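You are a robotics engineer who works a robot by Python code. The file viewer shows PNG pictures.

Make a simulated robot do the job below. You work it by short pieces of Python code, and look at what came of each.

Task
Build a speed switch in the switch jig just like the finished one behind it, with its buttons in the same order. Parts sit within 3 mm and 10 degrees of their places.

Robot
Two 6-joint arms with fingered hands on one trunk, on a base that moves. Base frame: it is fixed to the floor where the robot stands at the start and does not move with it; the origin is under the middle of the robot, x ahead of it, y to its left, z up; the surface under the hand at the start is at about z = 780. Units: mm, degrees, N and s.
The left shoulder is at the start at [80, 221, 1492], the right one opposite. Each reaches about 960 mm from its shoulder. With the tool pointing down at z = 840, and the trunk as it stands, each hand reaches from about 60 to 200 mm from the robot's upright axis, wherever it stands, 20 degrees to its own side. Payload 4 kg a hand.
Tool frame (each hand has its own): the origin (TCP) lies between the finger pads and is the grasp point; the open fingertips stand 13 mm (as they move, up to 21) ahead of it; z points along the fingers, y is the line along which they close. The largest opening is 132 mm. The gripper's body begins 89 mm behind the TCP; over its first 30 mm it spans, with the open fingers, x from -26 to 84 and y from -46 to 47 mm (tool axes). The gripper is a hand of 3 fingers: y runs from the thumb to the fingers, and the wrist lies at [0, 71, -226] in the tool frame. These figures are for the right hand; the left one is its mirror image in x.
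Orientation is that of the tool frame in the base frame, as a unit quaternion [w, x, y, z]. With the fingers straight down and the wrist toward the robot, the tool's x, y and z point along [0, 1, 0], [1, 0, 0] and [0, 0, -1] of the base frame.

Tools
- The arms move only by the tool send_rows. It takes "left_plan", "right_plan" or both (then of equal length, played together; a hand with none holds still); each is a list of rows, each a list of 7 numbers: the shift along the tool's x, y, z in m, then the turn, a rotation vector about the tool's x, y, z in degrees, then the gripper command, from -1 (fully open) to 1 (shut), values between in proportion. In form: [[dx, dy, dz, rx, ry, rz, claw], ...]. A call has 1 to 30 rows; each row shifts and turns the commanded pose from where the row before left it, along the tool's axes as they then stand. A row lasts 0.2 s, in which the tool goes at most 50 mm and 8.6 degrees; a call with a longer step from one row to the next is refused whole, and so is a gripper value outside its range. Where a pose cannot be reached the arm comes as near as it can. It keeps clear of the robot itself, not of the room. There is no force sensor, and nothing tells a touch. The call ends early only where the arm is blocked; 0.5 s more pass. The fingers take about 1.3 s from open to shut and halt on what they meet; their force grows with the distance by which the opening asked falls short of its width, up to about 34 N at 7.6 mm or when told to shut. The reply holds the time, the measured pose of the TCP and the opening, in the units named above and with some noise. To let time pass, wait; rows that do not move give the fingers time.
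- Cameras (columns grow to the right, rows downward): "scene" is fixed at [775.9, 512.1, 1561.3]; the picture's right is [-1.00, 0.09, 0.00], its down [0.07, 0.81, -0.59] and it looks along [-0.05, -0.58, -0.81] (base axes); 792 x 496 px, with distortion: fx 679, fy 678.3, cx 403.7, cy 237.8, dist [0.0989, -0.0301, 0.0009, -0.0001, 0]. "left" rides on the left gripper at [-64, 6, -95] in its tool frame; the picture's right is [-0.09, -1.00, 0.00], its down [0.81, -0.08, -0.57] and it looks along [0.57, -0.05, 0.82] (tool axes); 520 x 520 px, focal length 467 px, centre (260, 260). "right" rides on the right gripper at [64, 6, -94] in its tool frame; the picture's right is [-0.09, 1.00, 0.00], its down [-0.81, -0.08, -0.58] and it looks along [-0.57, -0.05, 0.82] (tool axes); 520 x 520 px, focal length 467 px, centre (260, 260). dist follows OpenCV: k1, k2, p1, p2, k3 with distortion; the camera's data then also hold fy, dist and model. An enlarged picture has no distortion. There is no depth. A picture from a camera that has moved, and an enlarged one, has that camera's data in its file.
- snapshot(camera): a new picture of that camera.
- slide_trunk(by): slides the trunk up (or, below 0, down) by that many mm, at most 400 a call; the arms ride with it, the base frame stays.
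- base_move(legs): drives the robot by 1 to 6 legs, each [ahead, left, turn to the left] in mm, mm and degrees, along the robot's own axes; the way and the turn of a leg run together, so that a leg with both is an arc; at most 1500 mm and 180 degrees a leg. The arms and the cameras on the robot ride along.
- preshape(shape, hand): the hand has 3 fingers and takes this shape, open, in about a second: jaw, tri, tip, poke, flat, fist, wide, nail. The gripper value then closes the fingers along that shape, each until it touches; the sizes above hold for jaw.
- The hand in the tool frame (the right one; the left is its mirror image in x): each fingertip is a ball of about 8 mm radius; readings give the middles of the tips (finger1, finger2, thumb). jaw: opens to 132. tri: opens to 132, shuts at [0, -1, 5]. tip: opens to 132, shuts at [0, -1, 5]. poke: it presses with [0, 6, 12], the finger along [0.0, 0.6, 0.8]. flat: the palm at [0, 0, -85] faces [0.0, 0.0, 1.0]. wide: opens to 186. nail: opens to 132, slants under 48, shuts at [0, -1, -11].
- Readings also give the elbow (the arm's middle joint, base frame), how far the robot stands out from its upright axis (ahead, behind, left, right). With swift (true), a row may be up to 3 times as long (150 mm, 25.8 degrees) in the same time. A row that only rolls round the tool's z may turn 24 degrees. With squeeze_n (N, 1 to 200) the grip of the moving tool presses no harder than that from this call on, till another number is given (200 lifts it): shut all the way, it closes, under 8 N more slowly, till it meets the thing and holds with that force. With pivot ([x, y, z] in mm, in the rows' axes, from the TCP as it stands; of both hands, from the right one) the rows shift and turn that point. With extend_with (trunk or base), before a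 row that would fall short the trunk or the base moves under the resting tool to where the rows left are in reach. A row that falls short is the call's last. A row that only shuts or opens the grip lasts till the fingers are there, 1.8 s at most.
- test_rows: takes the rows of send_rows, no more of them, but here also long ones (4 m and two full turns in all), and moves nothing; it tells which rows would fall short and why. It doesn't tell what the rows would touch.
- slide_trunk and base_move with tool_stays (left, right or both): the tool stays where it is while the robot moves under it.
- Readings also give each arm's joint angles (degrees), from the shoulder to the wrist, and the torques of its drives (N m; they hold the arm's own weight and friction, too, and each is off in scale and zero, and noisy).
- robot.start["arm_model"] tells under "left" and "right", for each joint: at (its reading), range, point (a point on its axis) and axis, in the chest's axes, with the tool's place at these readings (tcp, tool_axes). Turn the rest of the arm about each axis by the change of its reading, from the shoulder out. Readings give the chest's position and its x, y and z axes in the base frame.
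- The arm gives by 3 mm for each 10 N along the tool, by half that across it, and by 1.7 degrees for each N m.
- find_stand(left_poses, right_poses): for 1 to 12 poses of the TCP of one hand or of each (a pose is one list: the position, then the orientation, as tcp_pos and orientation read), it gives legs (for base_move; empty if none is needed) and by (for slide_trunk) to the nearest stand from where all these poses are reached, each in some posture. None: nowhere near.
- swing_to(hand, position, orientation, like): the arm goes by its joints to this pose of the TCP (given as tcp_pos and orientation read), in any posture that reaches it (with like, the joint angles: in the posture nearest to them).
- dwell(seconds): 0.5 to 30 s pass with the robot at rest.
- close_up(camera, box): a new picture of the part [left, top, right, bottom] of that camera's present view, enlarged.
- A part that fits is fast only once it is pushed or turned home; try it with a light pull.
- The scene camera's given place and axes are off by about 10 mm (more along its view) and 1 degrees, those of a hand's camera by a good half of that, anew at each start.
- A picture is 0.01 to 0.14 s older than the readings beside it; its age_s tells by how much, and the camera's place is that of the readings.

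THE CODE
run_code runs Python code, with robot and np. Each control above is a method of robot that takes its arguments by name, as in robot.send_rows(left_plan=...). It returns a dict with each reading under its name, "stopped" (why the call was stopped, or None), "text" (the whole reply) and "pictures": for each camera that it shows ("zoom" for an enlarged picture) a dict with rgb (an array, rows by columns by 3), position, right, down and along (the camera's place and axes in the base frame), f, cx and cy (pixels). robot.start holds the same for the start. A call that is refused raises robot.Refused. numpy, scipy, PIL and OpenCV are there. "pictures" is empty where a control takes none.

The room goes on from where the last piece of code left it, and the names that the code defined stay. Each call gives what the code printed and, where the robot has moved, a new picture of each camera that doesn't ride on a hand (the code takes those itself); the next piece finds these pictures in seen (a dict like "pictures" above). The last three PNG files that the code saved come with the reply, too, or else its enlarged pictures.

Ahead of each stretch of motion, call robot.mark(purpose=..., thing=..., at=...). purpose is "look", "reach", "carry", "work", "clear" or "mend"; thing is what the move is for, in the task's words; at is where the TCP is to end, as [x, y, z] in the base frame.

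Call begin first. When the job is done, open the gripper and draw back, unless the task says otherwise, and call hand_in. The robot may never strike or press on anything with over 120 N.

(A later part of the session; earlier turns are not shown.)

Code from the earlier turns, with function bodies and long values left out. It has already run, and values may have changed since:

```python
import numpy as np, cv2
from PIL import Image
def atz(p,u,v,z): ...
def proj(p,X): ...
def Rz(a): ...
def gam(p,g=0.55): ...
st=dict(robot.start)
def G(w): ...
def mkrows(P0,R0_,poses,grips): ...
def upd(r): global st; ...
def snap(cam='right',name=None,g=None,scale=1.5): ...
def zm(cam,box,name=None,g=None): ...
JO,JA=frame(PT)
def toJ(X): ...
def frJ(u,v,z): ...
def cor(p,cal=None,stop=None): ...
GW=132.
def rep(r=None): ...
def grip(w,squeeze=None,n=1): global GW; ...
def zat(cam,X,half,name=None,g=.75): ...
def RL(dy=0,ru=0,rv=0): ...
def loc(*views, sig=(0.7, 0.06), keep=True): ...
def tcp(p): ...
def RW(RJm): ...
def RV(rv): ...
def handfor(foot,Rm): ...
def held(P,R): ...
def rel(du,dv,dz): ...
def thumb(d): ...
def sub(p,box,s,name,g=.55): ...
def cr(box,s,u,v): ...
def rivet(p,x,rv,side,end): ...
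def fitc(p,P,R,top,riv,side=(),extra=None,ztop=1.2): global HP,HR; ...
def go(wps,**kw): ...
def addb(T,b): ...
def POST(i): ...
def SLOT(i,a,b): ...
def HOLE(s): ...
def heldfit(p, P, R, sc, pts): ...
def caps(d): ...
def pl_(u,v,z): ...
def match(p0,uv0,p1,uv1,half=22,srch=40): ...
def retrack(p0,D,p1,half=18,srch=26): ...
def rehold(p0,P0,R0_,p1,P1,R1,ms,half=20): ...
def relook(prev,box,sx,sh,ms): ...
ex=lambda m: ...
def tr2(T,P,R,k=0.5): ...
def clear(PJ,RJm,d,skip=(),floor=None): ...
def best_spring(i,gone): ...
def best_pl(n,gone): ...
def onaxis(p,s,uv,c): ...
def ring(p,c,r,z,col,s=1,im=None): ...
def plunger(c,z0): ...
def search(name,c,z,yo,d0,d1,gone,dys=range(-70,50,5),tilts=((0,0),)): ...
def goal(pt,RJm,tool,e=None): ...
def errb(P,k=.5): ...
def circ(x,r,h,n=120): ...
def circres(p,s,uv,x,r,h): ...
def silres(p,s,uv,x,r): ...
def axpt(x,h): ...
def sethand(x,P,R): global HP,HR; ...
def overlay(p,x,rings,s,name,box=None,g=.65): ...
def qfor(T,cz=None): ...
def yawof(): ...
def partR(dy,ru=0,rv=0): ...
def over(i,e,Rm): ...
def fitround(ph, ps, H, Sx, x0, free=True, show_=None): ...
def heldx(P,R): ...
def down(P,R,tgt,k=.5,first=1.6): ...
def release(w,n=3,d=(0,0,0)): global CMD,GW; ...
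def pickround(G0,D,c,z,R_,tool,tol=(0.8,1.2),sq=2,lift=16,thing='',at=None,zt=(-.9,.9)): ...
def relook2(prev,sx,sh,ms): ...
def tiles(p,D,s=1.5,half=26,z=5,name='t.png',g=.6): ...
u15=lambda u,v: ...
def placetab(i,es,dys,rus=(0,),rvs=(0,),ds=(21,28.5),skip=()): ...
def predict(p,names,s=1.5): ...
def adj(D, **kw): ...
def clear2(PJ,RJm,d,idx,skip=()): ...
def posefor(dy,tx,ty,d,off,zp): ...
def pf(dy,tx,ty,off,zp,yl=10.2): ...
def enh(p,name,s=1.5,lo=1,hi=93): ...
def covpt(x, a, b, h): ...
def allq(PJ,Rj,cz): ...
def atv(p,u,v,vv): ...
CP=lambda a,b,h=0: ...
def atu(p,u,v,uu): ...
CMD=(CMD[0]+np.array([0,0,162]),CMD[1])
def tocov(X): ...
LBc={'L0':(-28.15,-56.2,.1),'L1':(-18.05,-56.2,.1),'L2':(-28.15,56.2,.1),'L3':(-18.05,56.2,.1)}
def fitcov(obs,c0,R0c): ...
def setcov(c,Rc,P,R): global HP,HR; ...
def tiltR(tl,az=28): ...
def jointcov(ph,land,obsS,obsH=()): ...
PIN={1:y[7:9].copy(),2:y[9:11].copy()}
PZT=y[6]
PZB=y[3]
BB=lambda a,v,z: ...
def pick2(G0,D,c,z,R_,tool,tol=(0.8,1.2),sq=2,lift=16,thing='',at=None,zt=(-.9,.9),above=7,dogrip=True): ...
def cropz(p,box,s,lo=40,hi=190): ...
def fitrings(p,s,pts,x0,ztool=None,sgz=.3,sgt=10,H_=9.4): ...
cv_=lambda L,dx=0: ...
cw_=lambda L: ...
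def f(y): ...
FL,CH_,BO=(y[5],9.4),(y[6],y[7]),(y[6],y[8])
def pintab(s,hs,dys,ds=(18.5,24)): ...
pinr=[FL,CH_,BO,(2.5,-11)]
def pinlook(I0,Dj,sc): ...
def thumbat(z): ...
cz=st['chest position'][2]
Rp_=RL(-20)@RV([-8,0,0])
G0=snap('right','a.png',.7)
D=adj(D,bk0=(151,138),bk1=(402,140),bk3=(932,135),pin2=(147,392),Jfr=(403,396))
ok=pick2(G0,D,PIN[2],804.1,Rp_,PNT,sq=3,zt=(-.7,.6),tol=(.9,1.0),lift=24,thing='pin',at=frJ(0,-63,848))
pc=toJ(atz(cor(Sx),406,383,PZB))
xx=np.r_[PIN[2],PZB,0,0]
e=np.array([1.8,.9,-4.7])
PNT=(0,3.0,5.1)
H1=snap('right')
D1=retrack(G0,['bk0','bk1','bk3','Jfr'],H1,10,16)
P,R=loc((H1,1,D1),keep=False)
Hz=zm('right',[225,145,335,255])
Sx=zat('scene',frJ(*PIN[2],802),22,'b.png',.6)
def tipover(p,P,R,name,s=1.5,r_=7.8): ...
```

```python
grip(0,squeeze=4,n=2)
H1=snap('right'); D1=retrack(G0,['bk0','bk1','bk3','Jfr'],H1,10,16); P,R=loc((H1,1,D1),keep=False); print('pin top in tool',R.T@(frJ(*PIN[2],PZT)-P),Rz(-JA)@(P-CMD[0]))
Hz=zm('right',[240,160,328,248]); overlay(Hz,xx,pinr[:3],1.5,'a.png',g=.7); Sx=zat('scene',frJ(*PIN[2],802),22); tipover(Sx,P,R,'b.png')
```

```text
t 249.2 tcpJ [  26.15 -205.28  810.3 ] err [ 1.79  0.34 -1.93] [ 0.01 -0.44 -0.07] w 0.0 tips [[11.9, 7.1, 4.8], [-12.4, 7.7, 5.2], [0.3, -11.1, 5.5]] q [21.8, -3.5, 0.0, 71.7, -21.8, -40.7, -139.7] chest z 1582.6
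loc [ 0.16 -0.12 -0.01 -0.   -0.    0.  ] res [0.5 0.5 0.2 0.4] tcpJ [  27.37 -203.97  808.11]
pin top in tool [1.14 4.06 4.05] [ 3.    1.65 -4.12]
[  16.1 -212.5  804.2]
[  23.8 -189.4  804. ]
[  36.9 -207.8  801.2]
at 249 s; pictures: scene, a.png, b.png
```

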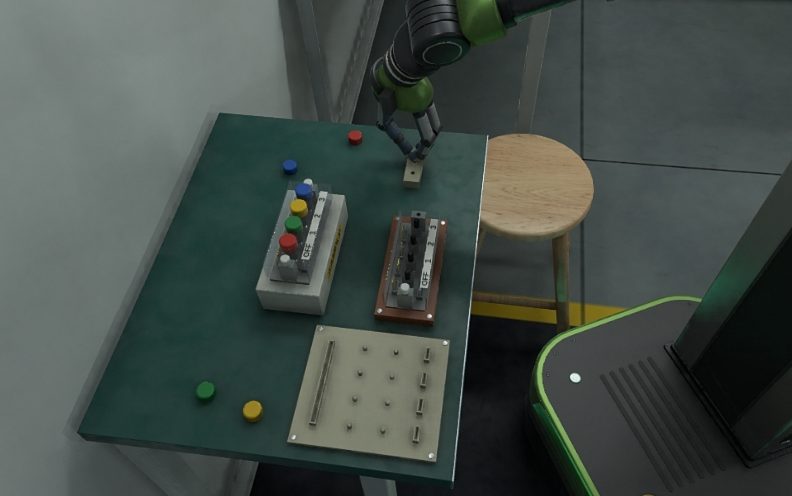

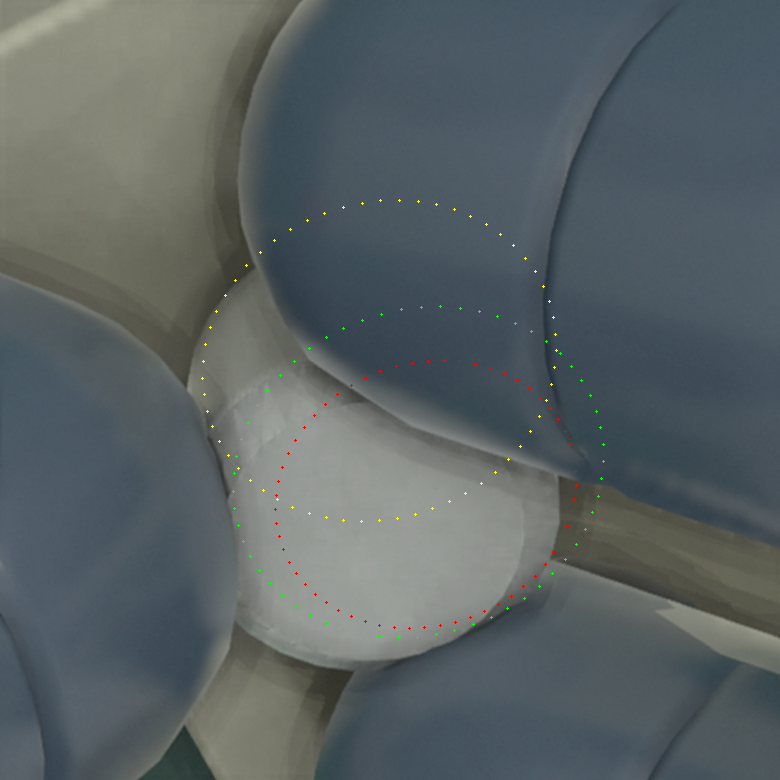

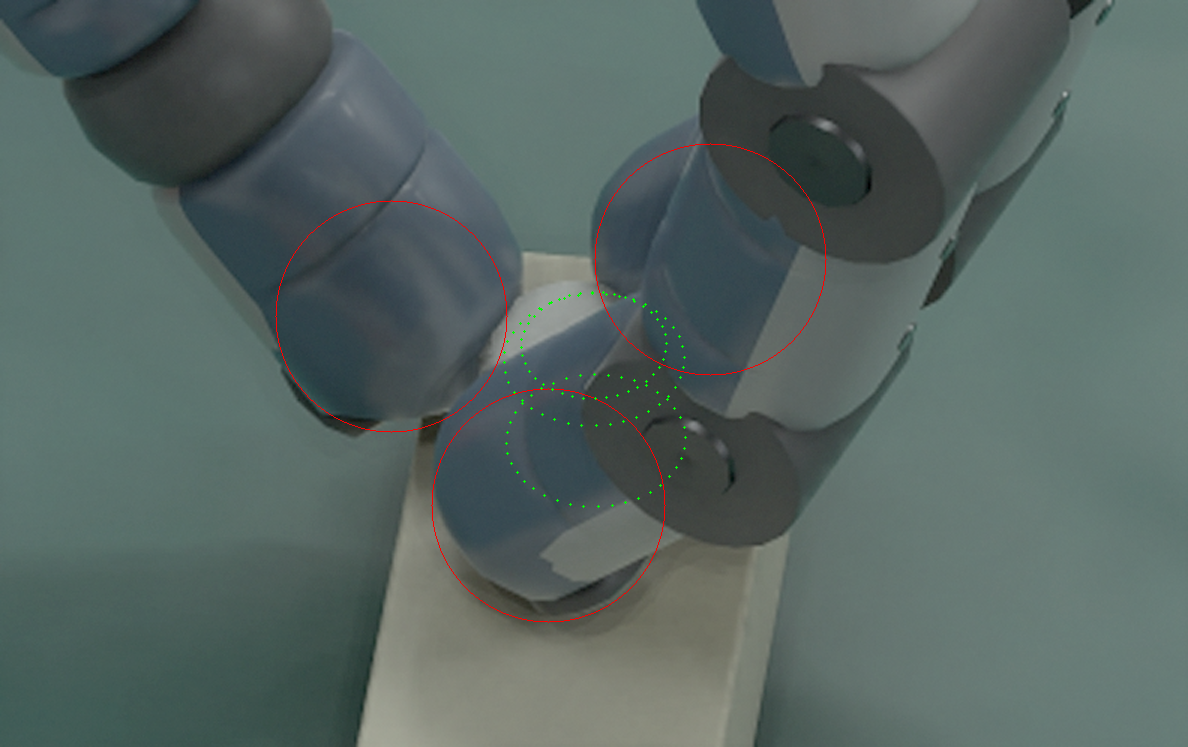

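```python
robot.mark(purpose='carry',thing='pin',at=[float(x) for x in frJ(0,-63,848)])
def zrows(dzs,duv=(0,0)):
    global CMD
    tot=np.cumsum(dzs); poses=[rel(duv[0]*min(1,i/3+.34),duv[1]*min(1,i/3+.34),z) for i,z in enumerate(tot)]
    r=upd(robot.send_rows(right_plan=mkrows(CMD[0],CMD[1],poses,[G(GW)]*len(poses)))); CMD=poses[-1]; rep(r)
zrows([1,1,1.5,2,2.5,3,4,4,3],(0,-.4))
H2=snap('right'); Hz=zm('right',[240,160,328,248]); Image.fromarray(cropz(Hz,[0,0,520,520],1.5,50,170)).save('a.png'); Sx=zat('scene',frJ(*PIN[2],815),26,'b.png',.6)
```

```text
t 251.4 tcpJ [  26.48 -204.07  830.2 ] err [ 2.11  1.95 -4.03] [ 0.03 -0.12 -0.01] w 0.0 tips [[11.9, 7.1, 4.8], [-11.7, 8.4, 6.3], [0.3, -8.5, 4.4]] q [21.7, -4.9, 0.0, 77.0, -20.2, -44.5, -141.7] chest z 1582.6
at 251 s; pictures: scene, a.png, b.png
```

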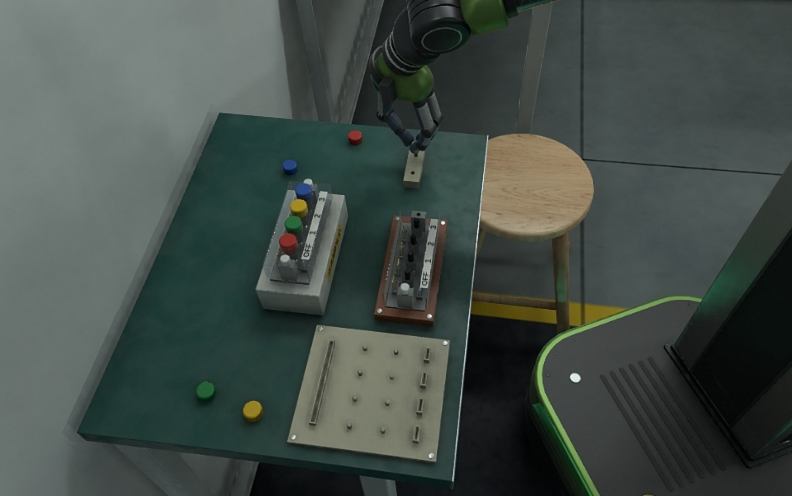

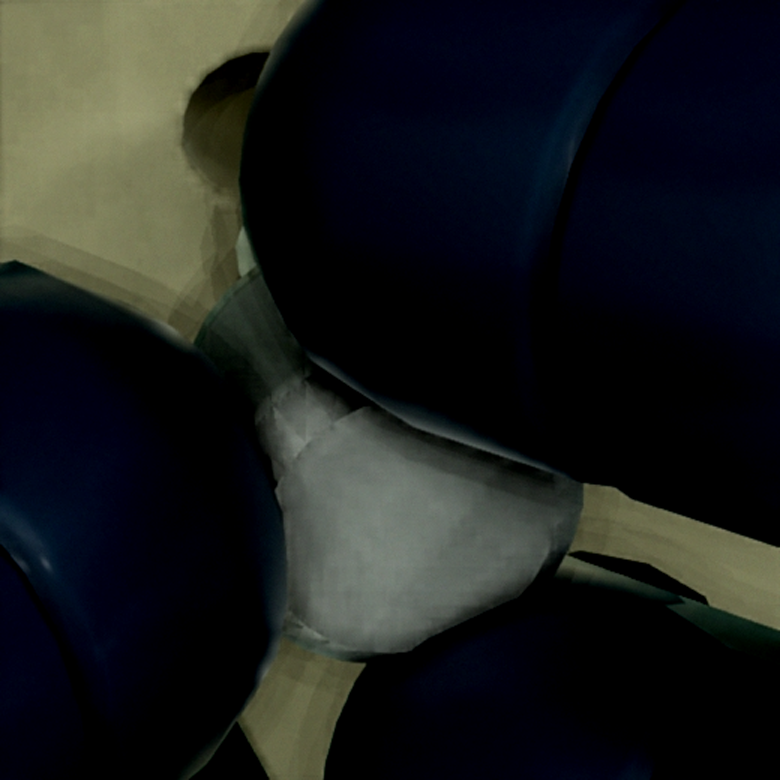

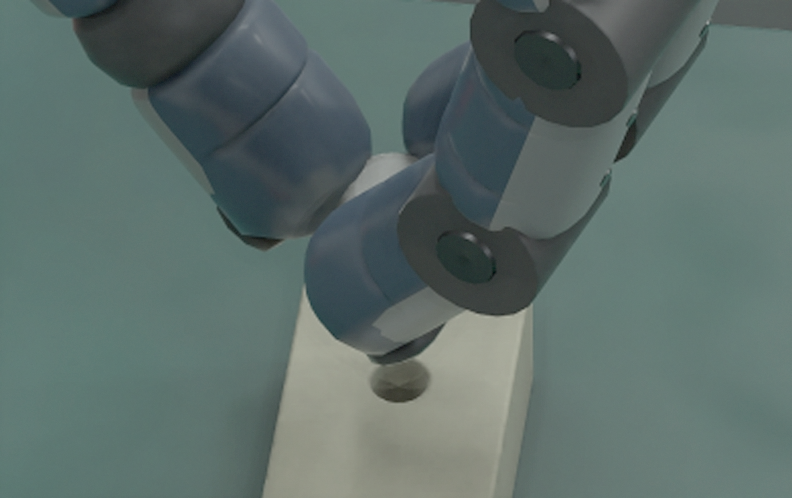

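```python
P,R=loc((H2,1,retrack(G0,['bk0','bk1','bk3','Jfr'],H2,10,18)),keep=False)
x3=fitrings(Hz,1.5,[(FL,[(280,487),(315,440),(365,408),(550,540),(535,575),(400,652),(345,648),(305,625)]),(CH_,[(255,420),(275,392),(305,373),(584,500),(575,540),(360,661),(300,643)]),(BO,[(195,342),(215,303),(255,270)])],np.r_[toJ(P+R@[0,3.4,4.6])-[0,0,9.4],0,0],4.4); print(x3)
overlay(Hz,x3,[FL,CH_,BO,(2.3,-8),(2.3,-12)],1.5,'a.png'); overlay(Sx,x3,pinr,1.5,'b.png'); sethand(x3,P,R)
pintab(-1,(836,834,832),(5,10,14,18))
for dy in (14,18):
    T=handfor([*HOLE(-1)[:2],834],partR(dy)); print(dy,[np.round(q) for q in allq(toJ(T[0]),Rz(-JA)@T[1],cz) if q[5]<0])
```

```text
loc [-0.58  0.03 -0.4  -0.01  0.01  0.01] res [0.3 0.3 0.4 0.4] tcpJ [  26.17 -204.48  829.22]
[-1.8 -1.3 -0.7 -1.6 -1.1 -0.6  0.6 -0.2  0.3  2.1  0.8  0.2  1.   0.3 -0.3 -0.2  0.8 -1.2  0.1 -0.2 -0.1]
top in tool [-0.13  3.53  4.44] axis [-2.08  9.03]
[  22.48 -203.3   815.89   -2.24   -0.64]
part [  22.48 -203.3   815.89   -2.24   -0.64] foot in tool [ 0.22  2.05 13.72] axis in tool deg [-2.08  9.03]
836 [(5, -0.5, 'pl0'), (10, 0.4, 'pl0'), (14, 1.1, 'pl0'), (18, 1.9, 'pl0')]
834 [(5, -1.3, 'pl0'), (10, -0.4, 'pl0'), (14, 0.4, 'pl0'), (18, 1.3, 'pl0')]
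832 [(5, -1.6, 'pl0'), (10, -0.7, 'pl0'), (14, 0.1, 'cover'), (18, -0.0, 'cover')]
14 [array([   2.,   -3.,    0.,   78.,   -7.,  -44., -162.])]
18 [array([   2.,   -3.,    0.,   78.,   -4.,  -44., -168.])]
at 251 s; pictures: a.png, b.png
```

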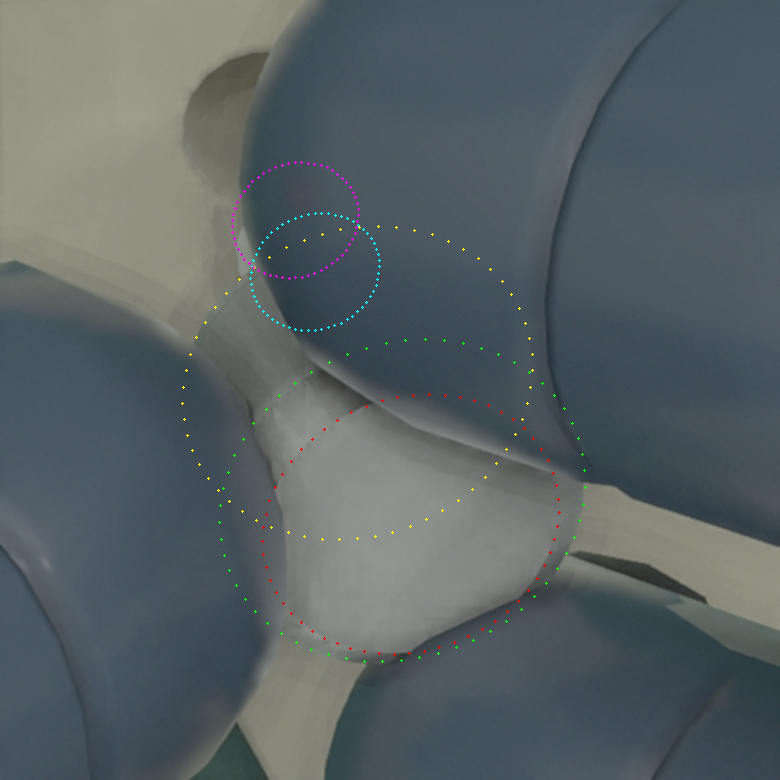

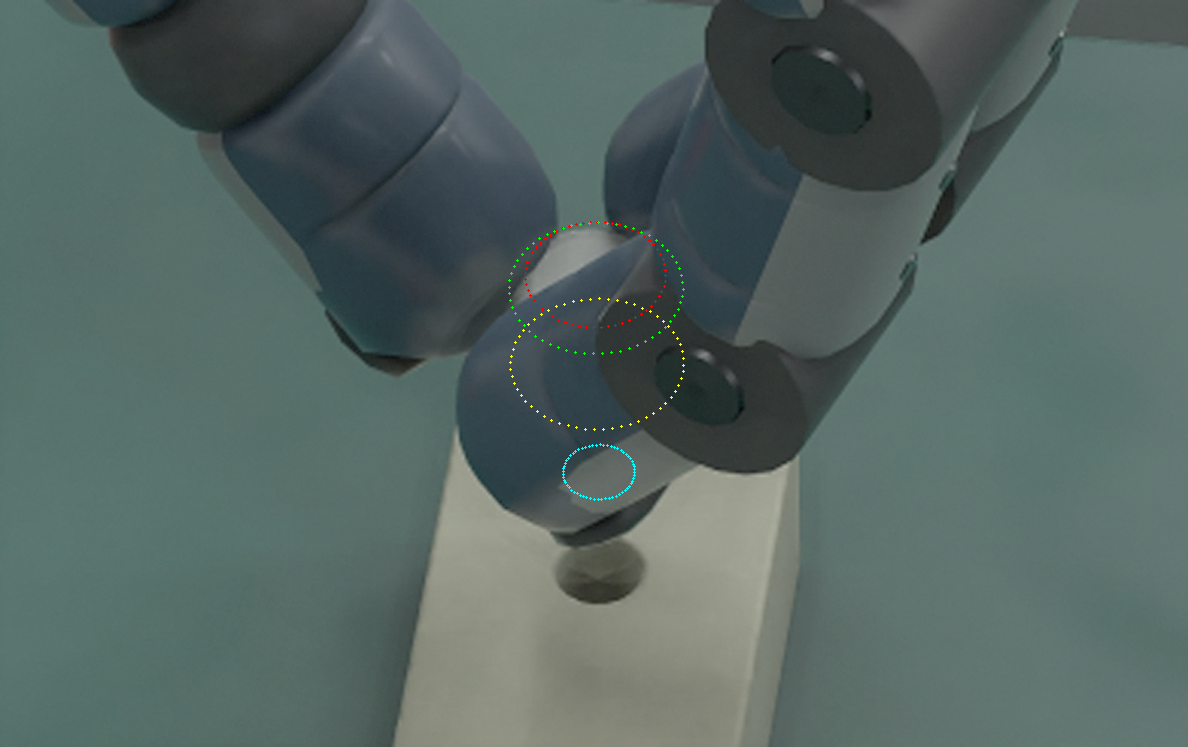

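```python
Rm=partR(16); hp=np.array([*HOLE(-1)[:2],845.5]); EB=np.array([1.6,1.4,-3.6])
T=addb(handfor(hp,Rm),-EB); T2=addb(handfor(hp+[0,-2,12],Rm),-EB)
go([rel(-1,6,18),(frJ(12,-125,874),RW(RL(2)@RV([-8.5,0,0]))),T2,T],extra=1)
I0=snap('right','a.png',.7); Is=zat('scene',frJ(0,-63,838),26,'b.png',.6)
Dj=predict(I0,['Jnr','Jfr','Jnl','Jfl','Kfr','Knr','g0','g1',tuple(pl_(*LBc['L0'][:2],829.8)),tuple(pl_(*LBc['L1'][:2],829.8)),tuple(pl_(*LBc['L3'][:2],829.8))]); tiles(I0,Dj); print(list(Dj))
```

```text
t 253.5 tcpJ [  1.55 -63.9  858.5 ] err [-0.64 -0.86 -3.82] [ 0.02 -0.02 -0.17] w 0.0 tips [[11.9, 7.1, 4.8], [-11.7, 8.4, 6.3], [0.3, -8.5, 4.4]] q [2.2, -4.5, 0.0, 81.7, -5.3, -46.5, -165.7] chest z 1582.6
['Jnr', 'Jfr', 'Jnl', 'Jfl', 'Knr', 'g0', 'g1', (np.float64(-28.425512284974612), np.float64(-55.55101064392479), 829.8), (np.float64(-18.325512284974614), np.float64(-55.609982539515244), 829.8), (np.float64(-17.669230991472915), np.float64(56.79001746048476), 829.8)]
at 253 s; pictures: scene, a.png, b.png, t.png
```

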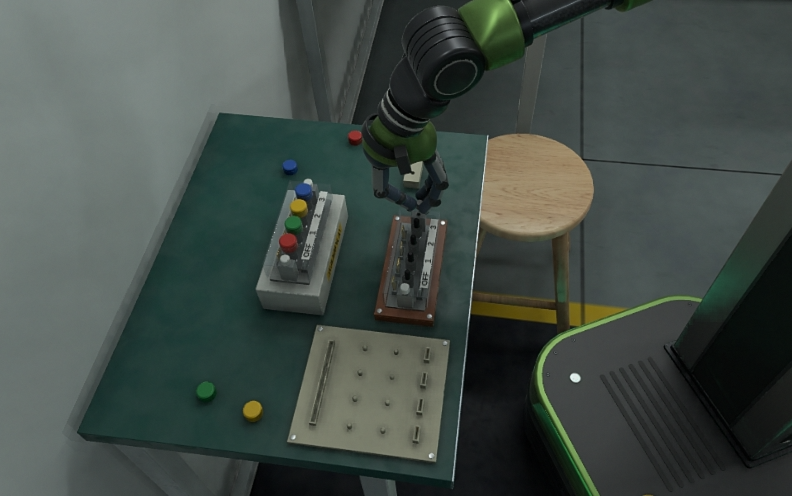

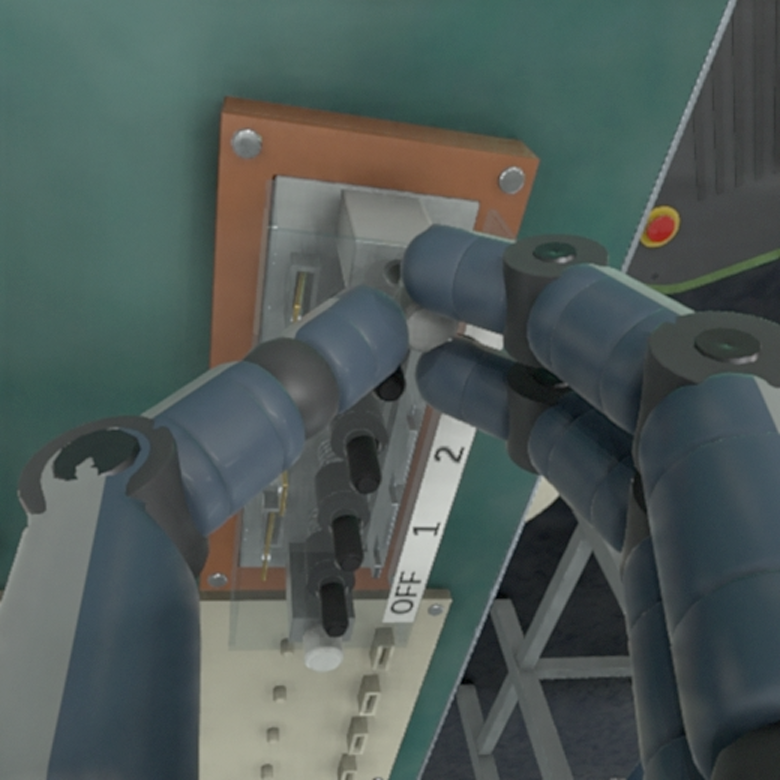

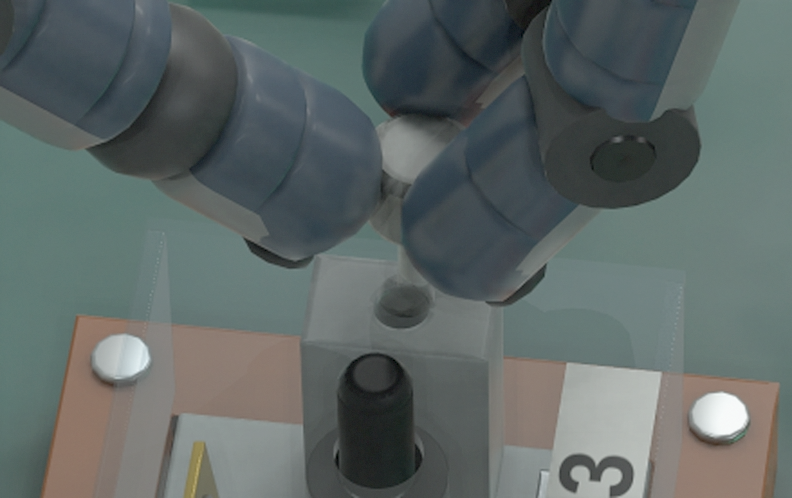

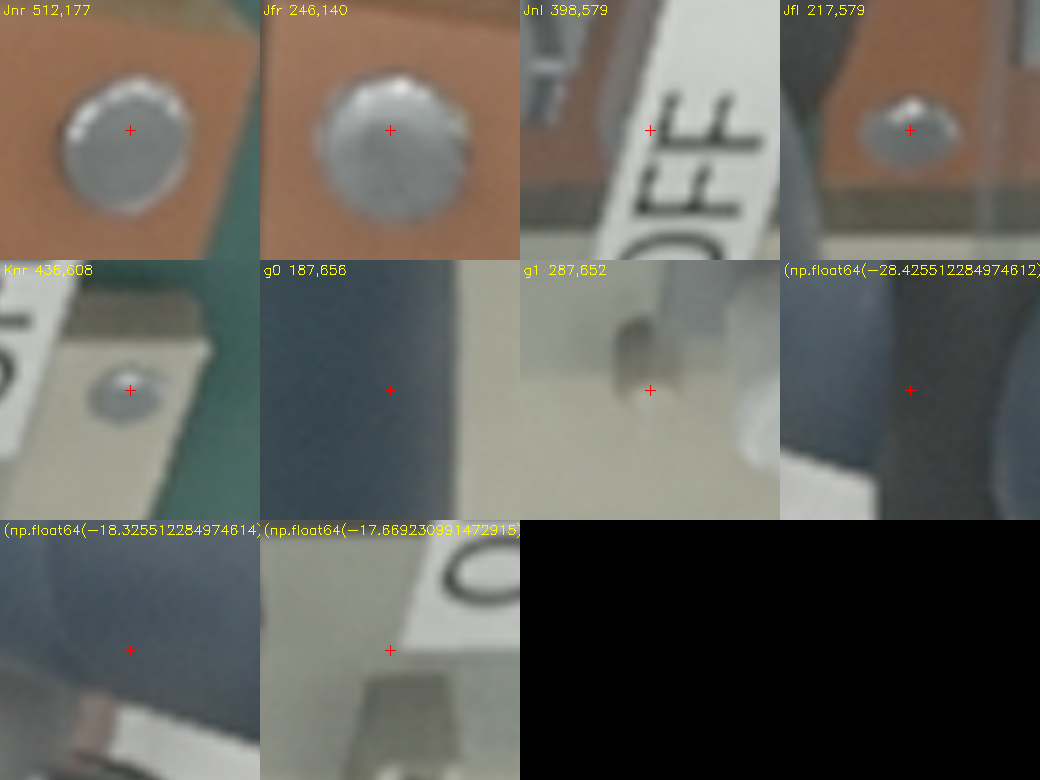

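```python
Dj=adj(Dj,Jnr=(127,147),Jfr=(392,150),Jfl=(909,136),Knr=(126,396))
P,R=loc((I0,1.5,Dj),keep=False,sig=(.9,.1)); x=heldx(P,R); print(x,HOLE(-1),Rz(-JA)@(P-CMD[0]))
pinr=[FL,CH_,BO,(2.3,-10.5)]
Hz=zm('right',[225,145,335,255]); im=cv2.resize(gam(Hz,.6),None,fx=1.5,fy=1.5,interpolation=cv2.INTER_CUBIC)
def dots(im,p,x,rings,s,cols=((255,0,0),(0,255,0),(255,255,0),(0,255,255),(255,0,255))):
    for k,(r_,h) in enumerate(rings):
        for q in (proj(cor(p),circ(x,r_,h,40))+.5)*s-.5: cv2.circle(im,(int(round(q[0])),int(round(q[1]))),1,cols[k%len(cols)],-1)
xo=np.r_[HOLE(-1)[:2],827.7,0,0]
dots(im,Hz,x,pinr,1.5); dots(im,Hz,xo,[(3,0),(3,2)],1.5,((255,0,255),(0,0,255))); Image.fromarray(im).save('a.png')
Is=zat('scene',frJ(0,-63,838),20); im=cv2.resize(cropz(Is,[0,0,792,496],1,30,160),None,fx=3,fy=3,interpolation=cv2.INTER_CUBIC); im0=im.copy()
dots(im,Is,x,pinr,3); dots(im,Is,xo,[(3,0),(3,2)],3,((255,0,255),(0,0,255))); Image.fromarray(np.hstack([im0[280:1100,1000:1500],im[280:1100,1000:1500]])).save('b.png')
```

```text
loc [-0.08 -0.82  0.08 -0.01  0.    0.03] res [0.1 0.3 0.3 0.2] tcpJ [  1.44 -63.72 856.89]
[ -2.66 -64.57 843.66   0.06  -0.04] (np.float64(-0.31521613547115723), np.float64(-62.51537290737739), 827.7) [-0.75 -0.68 -5.44]
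at 253 s; pictures: a.png, b.png
```

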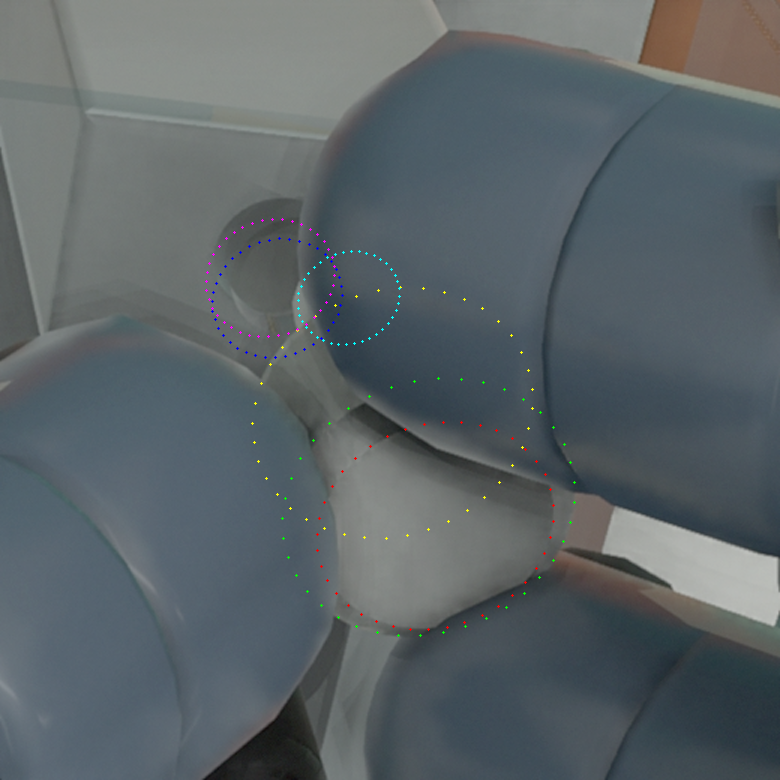

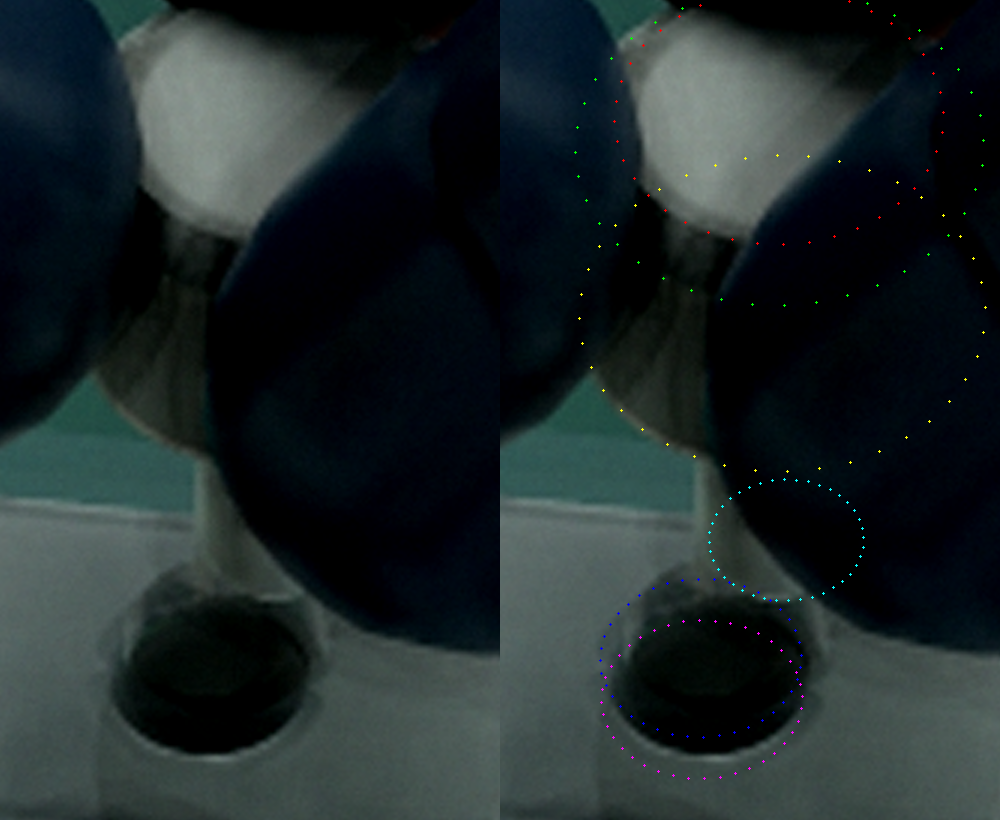

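```python
PO=(-0.2,-0.3); print(HOLE(-1),HOLE(1))
go([rel(1.4,1.1,-1.6)],vmax=1.4,acc=1.4,extra=1)
def pinlook2():
    I1=snap('right'); P,R=loc((I1,1,retrack(I0,list(Dj),I1,10,14)),keep=False,sig=(.9,.1)); x=heldx(P,R); print('pin',x)
    Hz=zm('right',[225,145,335,255]); im=cv2.resize(gam(Hz,.6),None,fx=1.5,fy=1.5,interpolation=cv2.INTER_CUBIC); dots(im,Hz,x,pinr,1.5); Image.fromarray(im).save('a.png')
    Is=zat('scene',frJ(0,-63,838),20); im=cv2.resize(cropz(Is,[0,0,792,496],1,30,160),None,fx=3,fy=3,interpolation=cv2.INTER_CUBIC); im0=im.copy()
    dots(im,Is,x,pinr,3); Image.fromarray(np.hstack([im0[280:1100,950:1450],im[280:1100,950:1450]])).save('b.png'); return P,R
pinr=[FL,CH_,BO,(2.55,-10.5)]
P,R=pinlook2()
```

```text
(np.float64(-0.5678444972473944), np.float64(-63.3), 827.7) (np.float64(0.16784449724739436), np.float64(62.7), 827.7)
t 254.8 tcpJ [  3.3  -60.49 857.  ] err [-0.29  1.45 -3.72] [ 0.18  0.02 -0.19] w 0.0 tips [[11.9, 7.1, 4.8], [-11.7, 8.4, 6.3], [0.3, -8.5, 4.4]] q [2.1, -4.0, 0.0, 81.0, -5.4, -46.2, -165.5] chest z 1582.6
loc [ 0.36 -0.79 -1.22 -0.04 -0.01 -0.  ] res [0.3 0.1 0.5 0.4] tcpJ [  3.64 -61.32 856.02]
pin [ -0.45 -62.16 842.79   0.12  -0.1 ]
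at 255 s; pictures: scene, a.png, b.png
```

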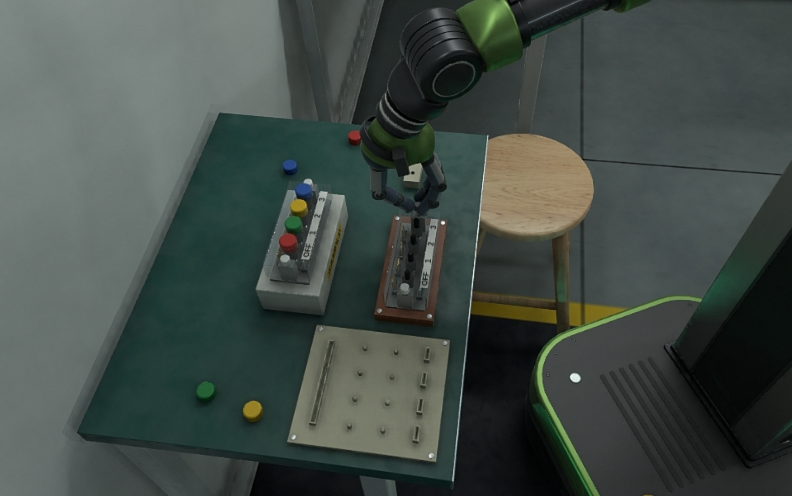

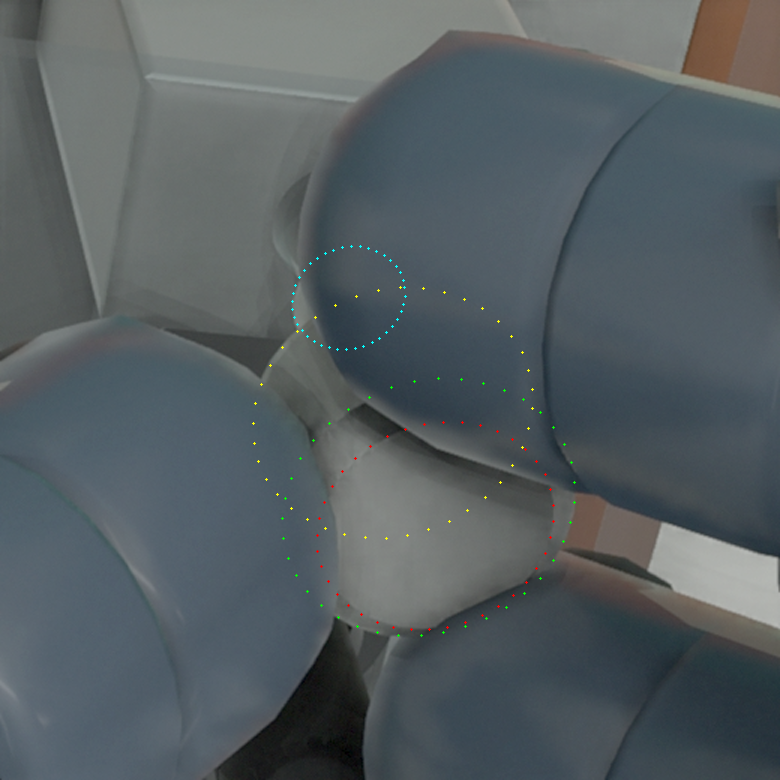

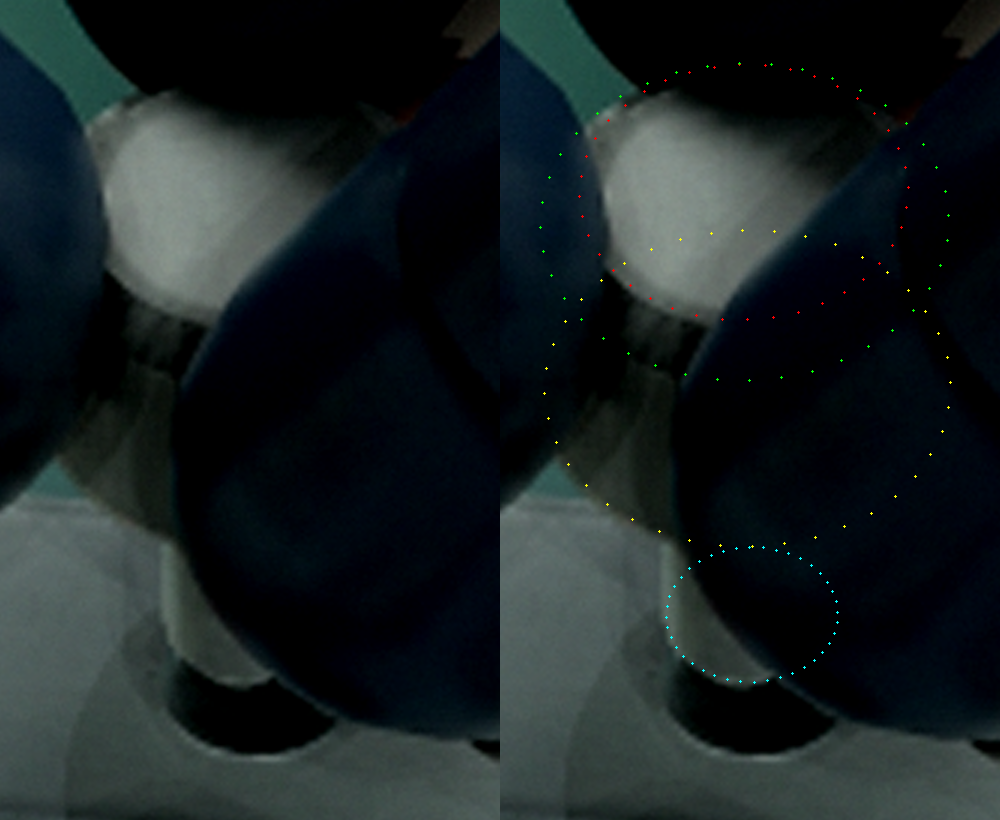

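```python
go([rel(-.3,-.85,-.9),rel(-.3,-.85,-7.6)],vmax=1.6,acc=1.2,blend=0,extra=1)
P,R=pinlook2()
```

```text
t 256.3 tcpJ [  4.24 -61.39 853.  ] err [ 0.95  1.4  -0.12] [ 0.12 -0.08 -0.18] w 0.0 tips [[11.9, 7.1, 4.8], [-11.7, 8.4, 6.3], [0.0, -7.9, 4.4]] q [2.2, -3.6, 0.0, 79.9, -5.4, -45.4, -165.5] chest z 1581.6
loc [-1.02 -0.42 -0.99 -0.04  0.02  0.03] res [0.4 0.2 0.9 0.6] tcpJ [  5.09 -61.09 852.43]
pin [  1.   -61.91 839.19   0.18  -0.08]
at 256 s; pictures: scene, a.png, b.png
```

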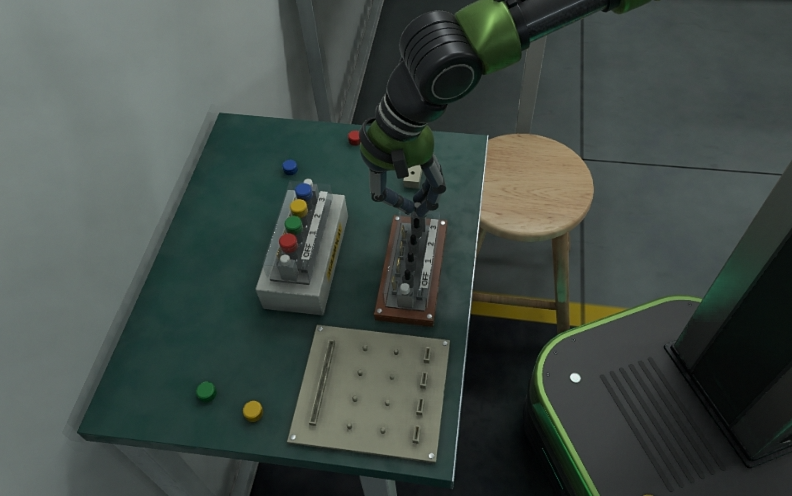

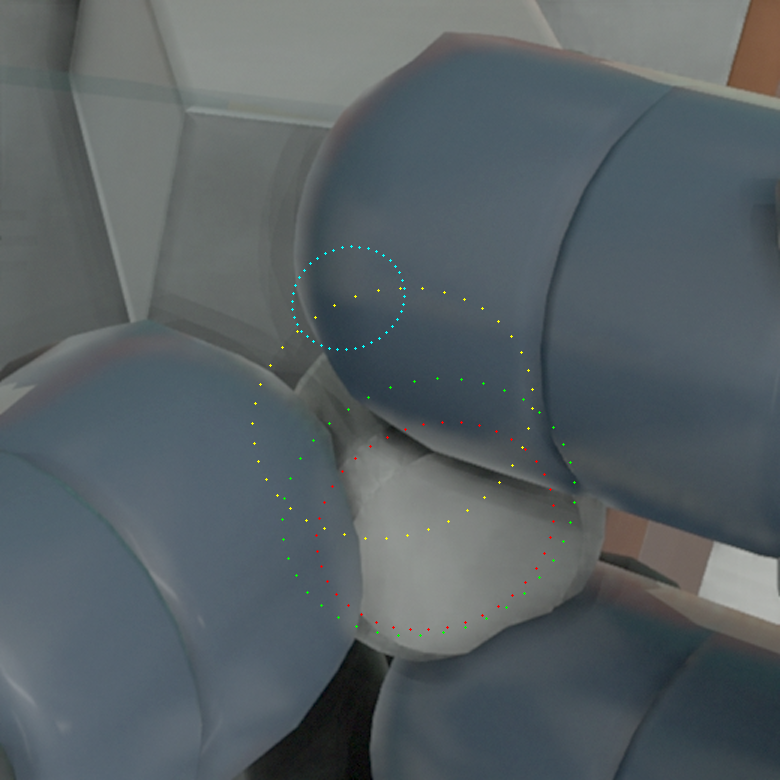

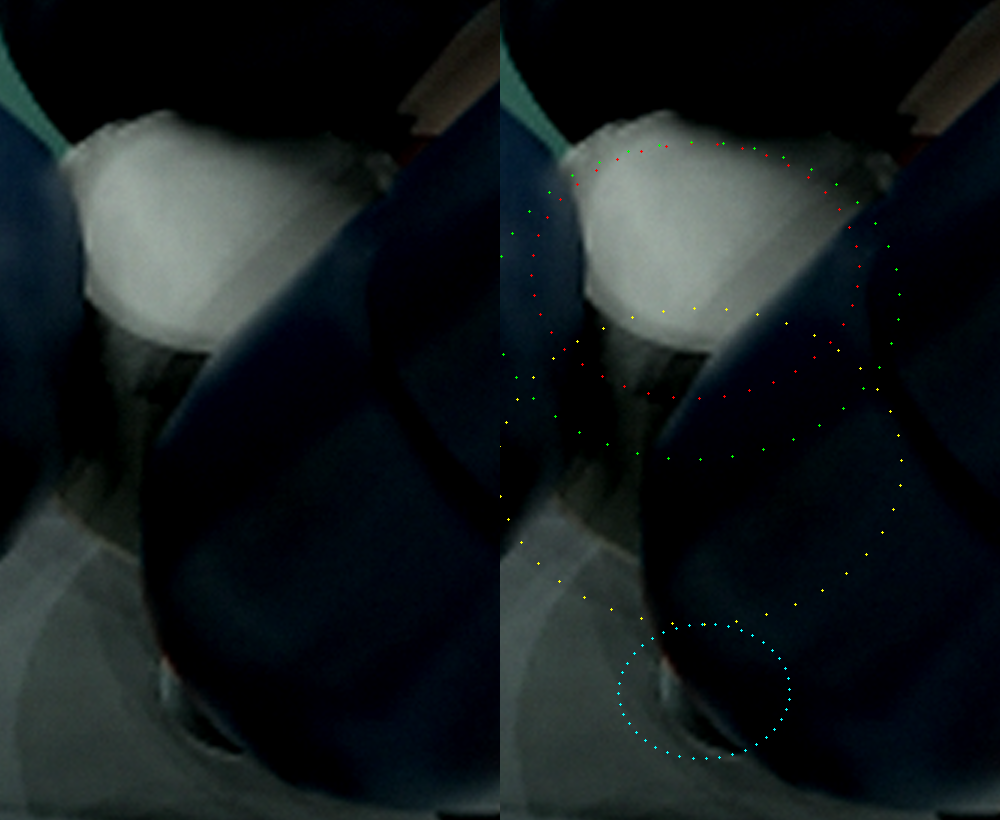

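```python
robot.mark(purpose='mend',thing='pin',at=[float(x) for x in frJ(3,-62.5,846)])
go([rel(0,-.5,5.0)],vmax=2.5,acc=2.5,extra=1)
P,R=pinlook2()
Hz=zm('right',[240,160,328,248]); Image.fromarray(cropz(Hz,[0,0,520,520],1.5,30,150)).save('a.png'); Is=zat('scene',frJ(0,-63,838),20); Image.fromarray(cropz(Is,[290,60,520,380],3,20,150)).save('c.png')
```

```text
t 257.4 tcpJ [  5.23 -61.26 854.2 ] err [ 1.94  2.03 -3.92] [ 0.18  0.02 -0.19] w 0.0 tips [[11.9, 7.1, 4.8], [-11.7, 8.4, 6.3], [0.0, -7.9, 4.4]] q [2.3, -3.7, 0.0, 80.4, -5.3, -45.8, -165.7] chest z 1582.1
loc [-0.43  0.44 -0.36  0.    0.01  0.01] res [0.3 0.3 0.4 0.2] tcpJ [  5.1  -62.   853.63]
pin [  1.   -62.83 840.4    0.15  -0.05]
at 257 s; pictures: scene, b.png, a.png, c.png
```

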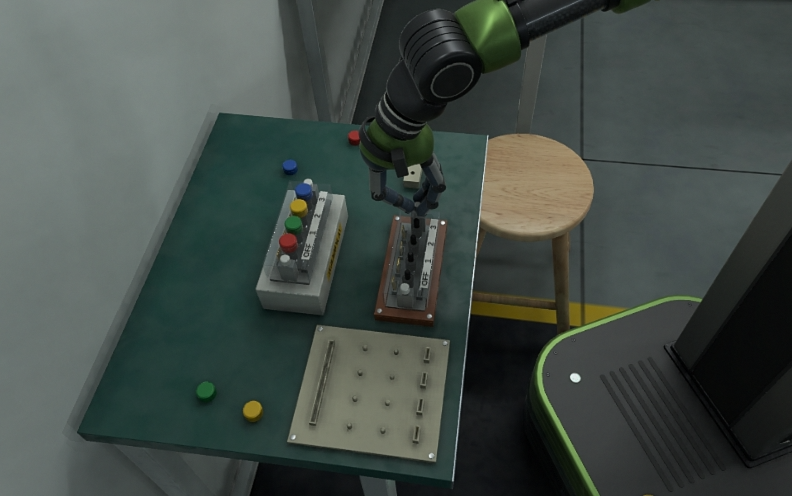

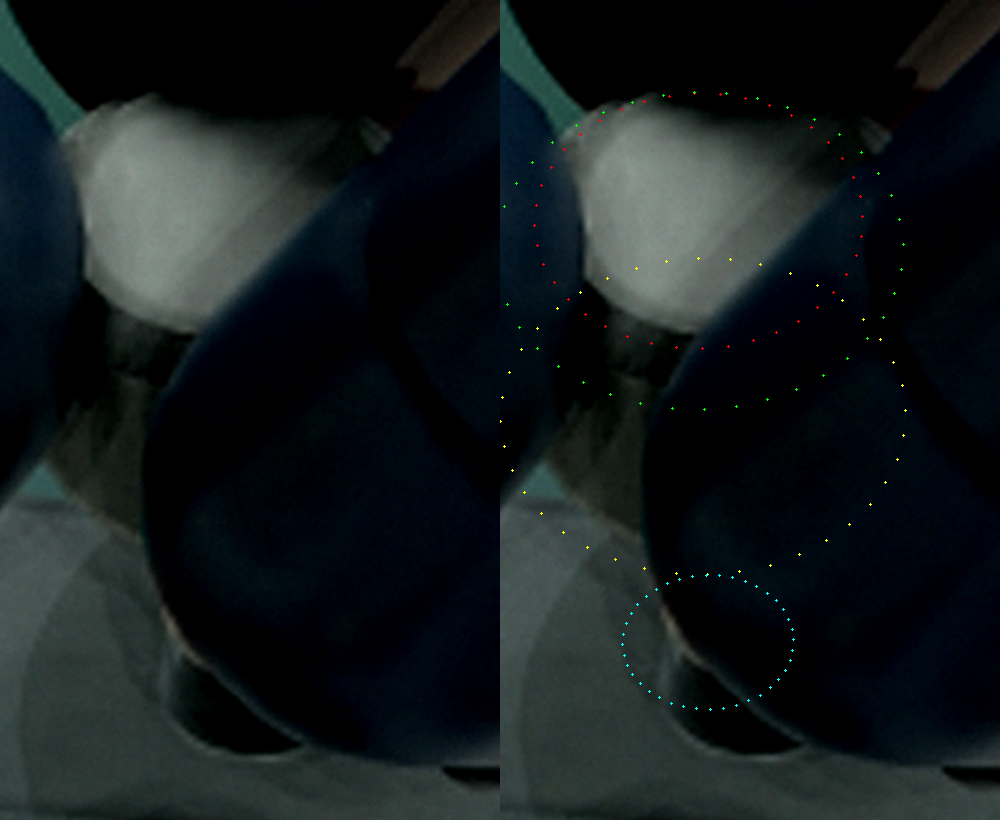

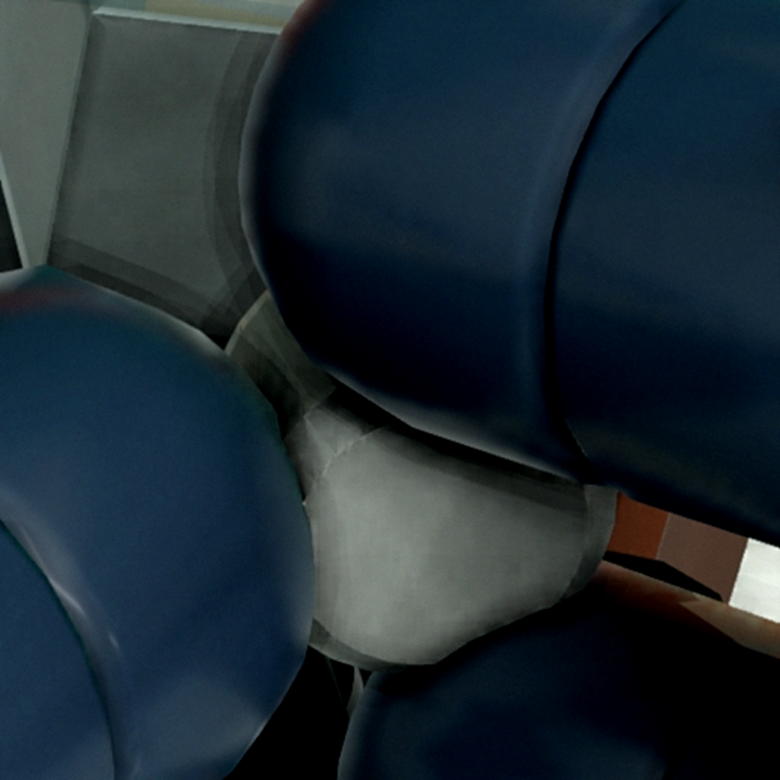

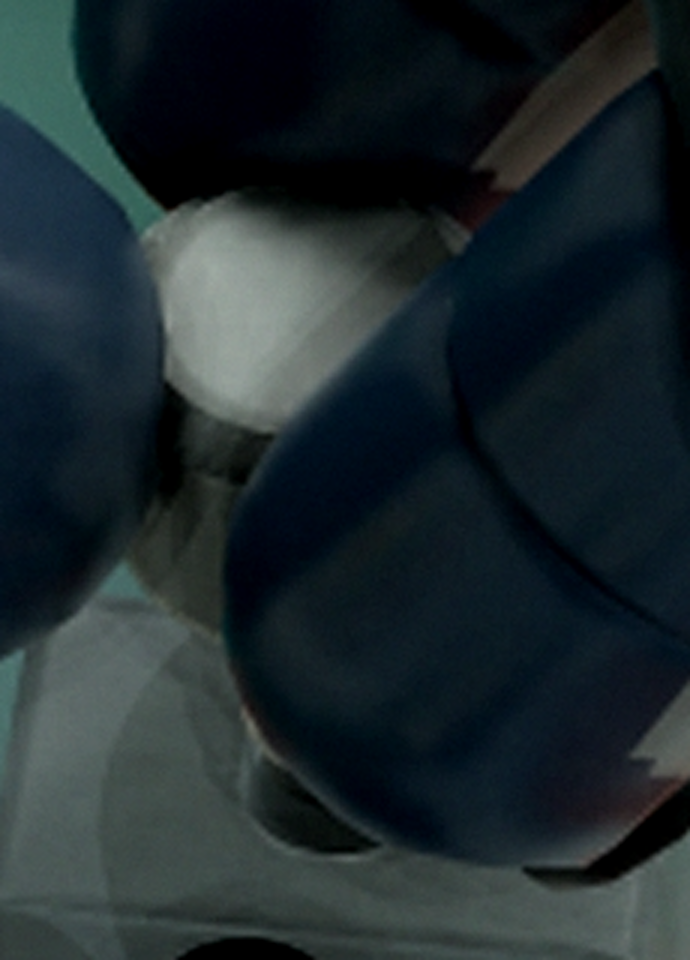

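```python
cs_=lambda u,v:((u+.5)/3-.5+290,(v+.5)/3-.5+60)
H=[('r',uv,*FL) for uv in [(305,505),(340,457),(385,428),(588,520),(580,565),(560,603),(430,664),(375,658),(330,632)]]+[('r',uv,*CH_) for uv in [(288,440),(305,415),(330,395),(617,500),(605,555),(375,670),(320,648)]]+[('r',uv,*BO) for uv in [(226,352),(245,318),(268,292)]]
Sl=[('r',cs_(*uv),*FL) for uv in [(165,380),(210,416),(270,433)]]+[('r',cs_(*uv),*CH_) for uv in [(143,240),(175,208),(460,235),(240,484)]]+[('r',cs_(*uv),*BO) for uv in [(128,560),(165,605),(218,635)]]
x,P,R=fitround(Hz,Is,H,Sl,heldx(P,R),free=False); print('tip',toJ(axpt(x,-11.5)))
im=cv2.resize(cropz(Is,[0,0,792,496],1,30,160),None,fx=3,fy=3,interpolation=cv2.INTER_CUBIC); dots(im,Is,x,pinr,3); dots(im,Is,np.r_[-.55,-63.35,827.7,0,0],[(3,0)],3,((255,0,255),)); dots(im,Is,np.r_[-.95,-63.3,829.7,0,0],[(3,0)],3,((0,100,255),)); Image.fromarray(im[280:1100,950:1450]).save('b.png')
overlay(Hz,x,pinr,1.5,'a.png')
```

```text
res [-0.3  0.  -0.1 -0.9 -0.7  0.1 -0.5 -0.2 -0.5 -1.3  0.1  0.1 -0.2  0.4  0.6 -0.2  0.  -0.1 -0.2  0.3  0.4 -0.  -0.4  0.3 -1.5 -0.8 -0.2 -0.1 -0.4  0.5 -0.2  0.1 -0.3
  0.1]
part [  0.14 -63.19 841.24  -1.88   0.59] foot in tool [ 0.27  3.19 13.07] axis in tool deg [-3.87  7.88]
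tip [  0.03 -63.57 829.74]
at 257 s; pictures: b.png, a.png
```

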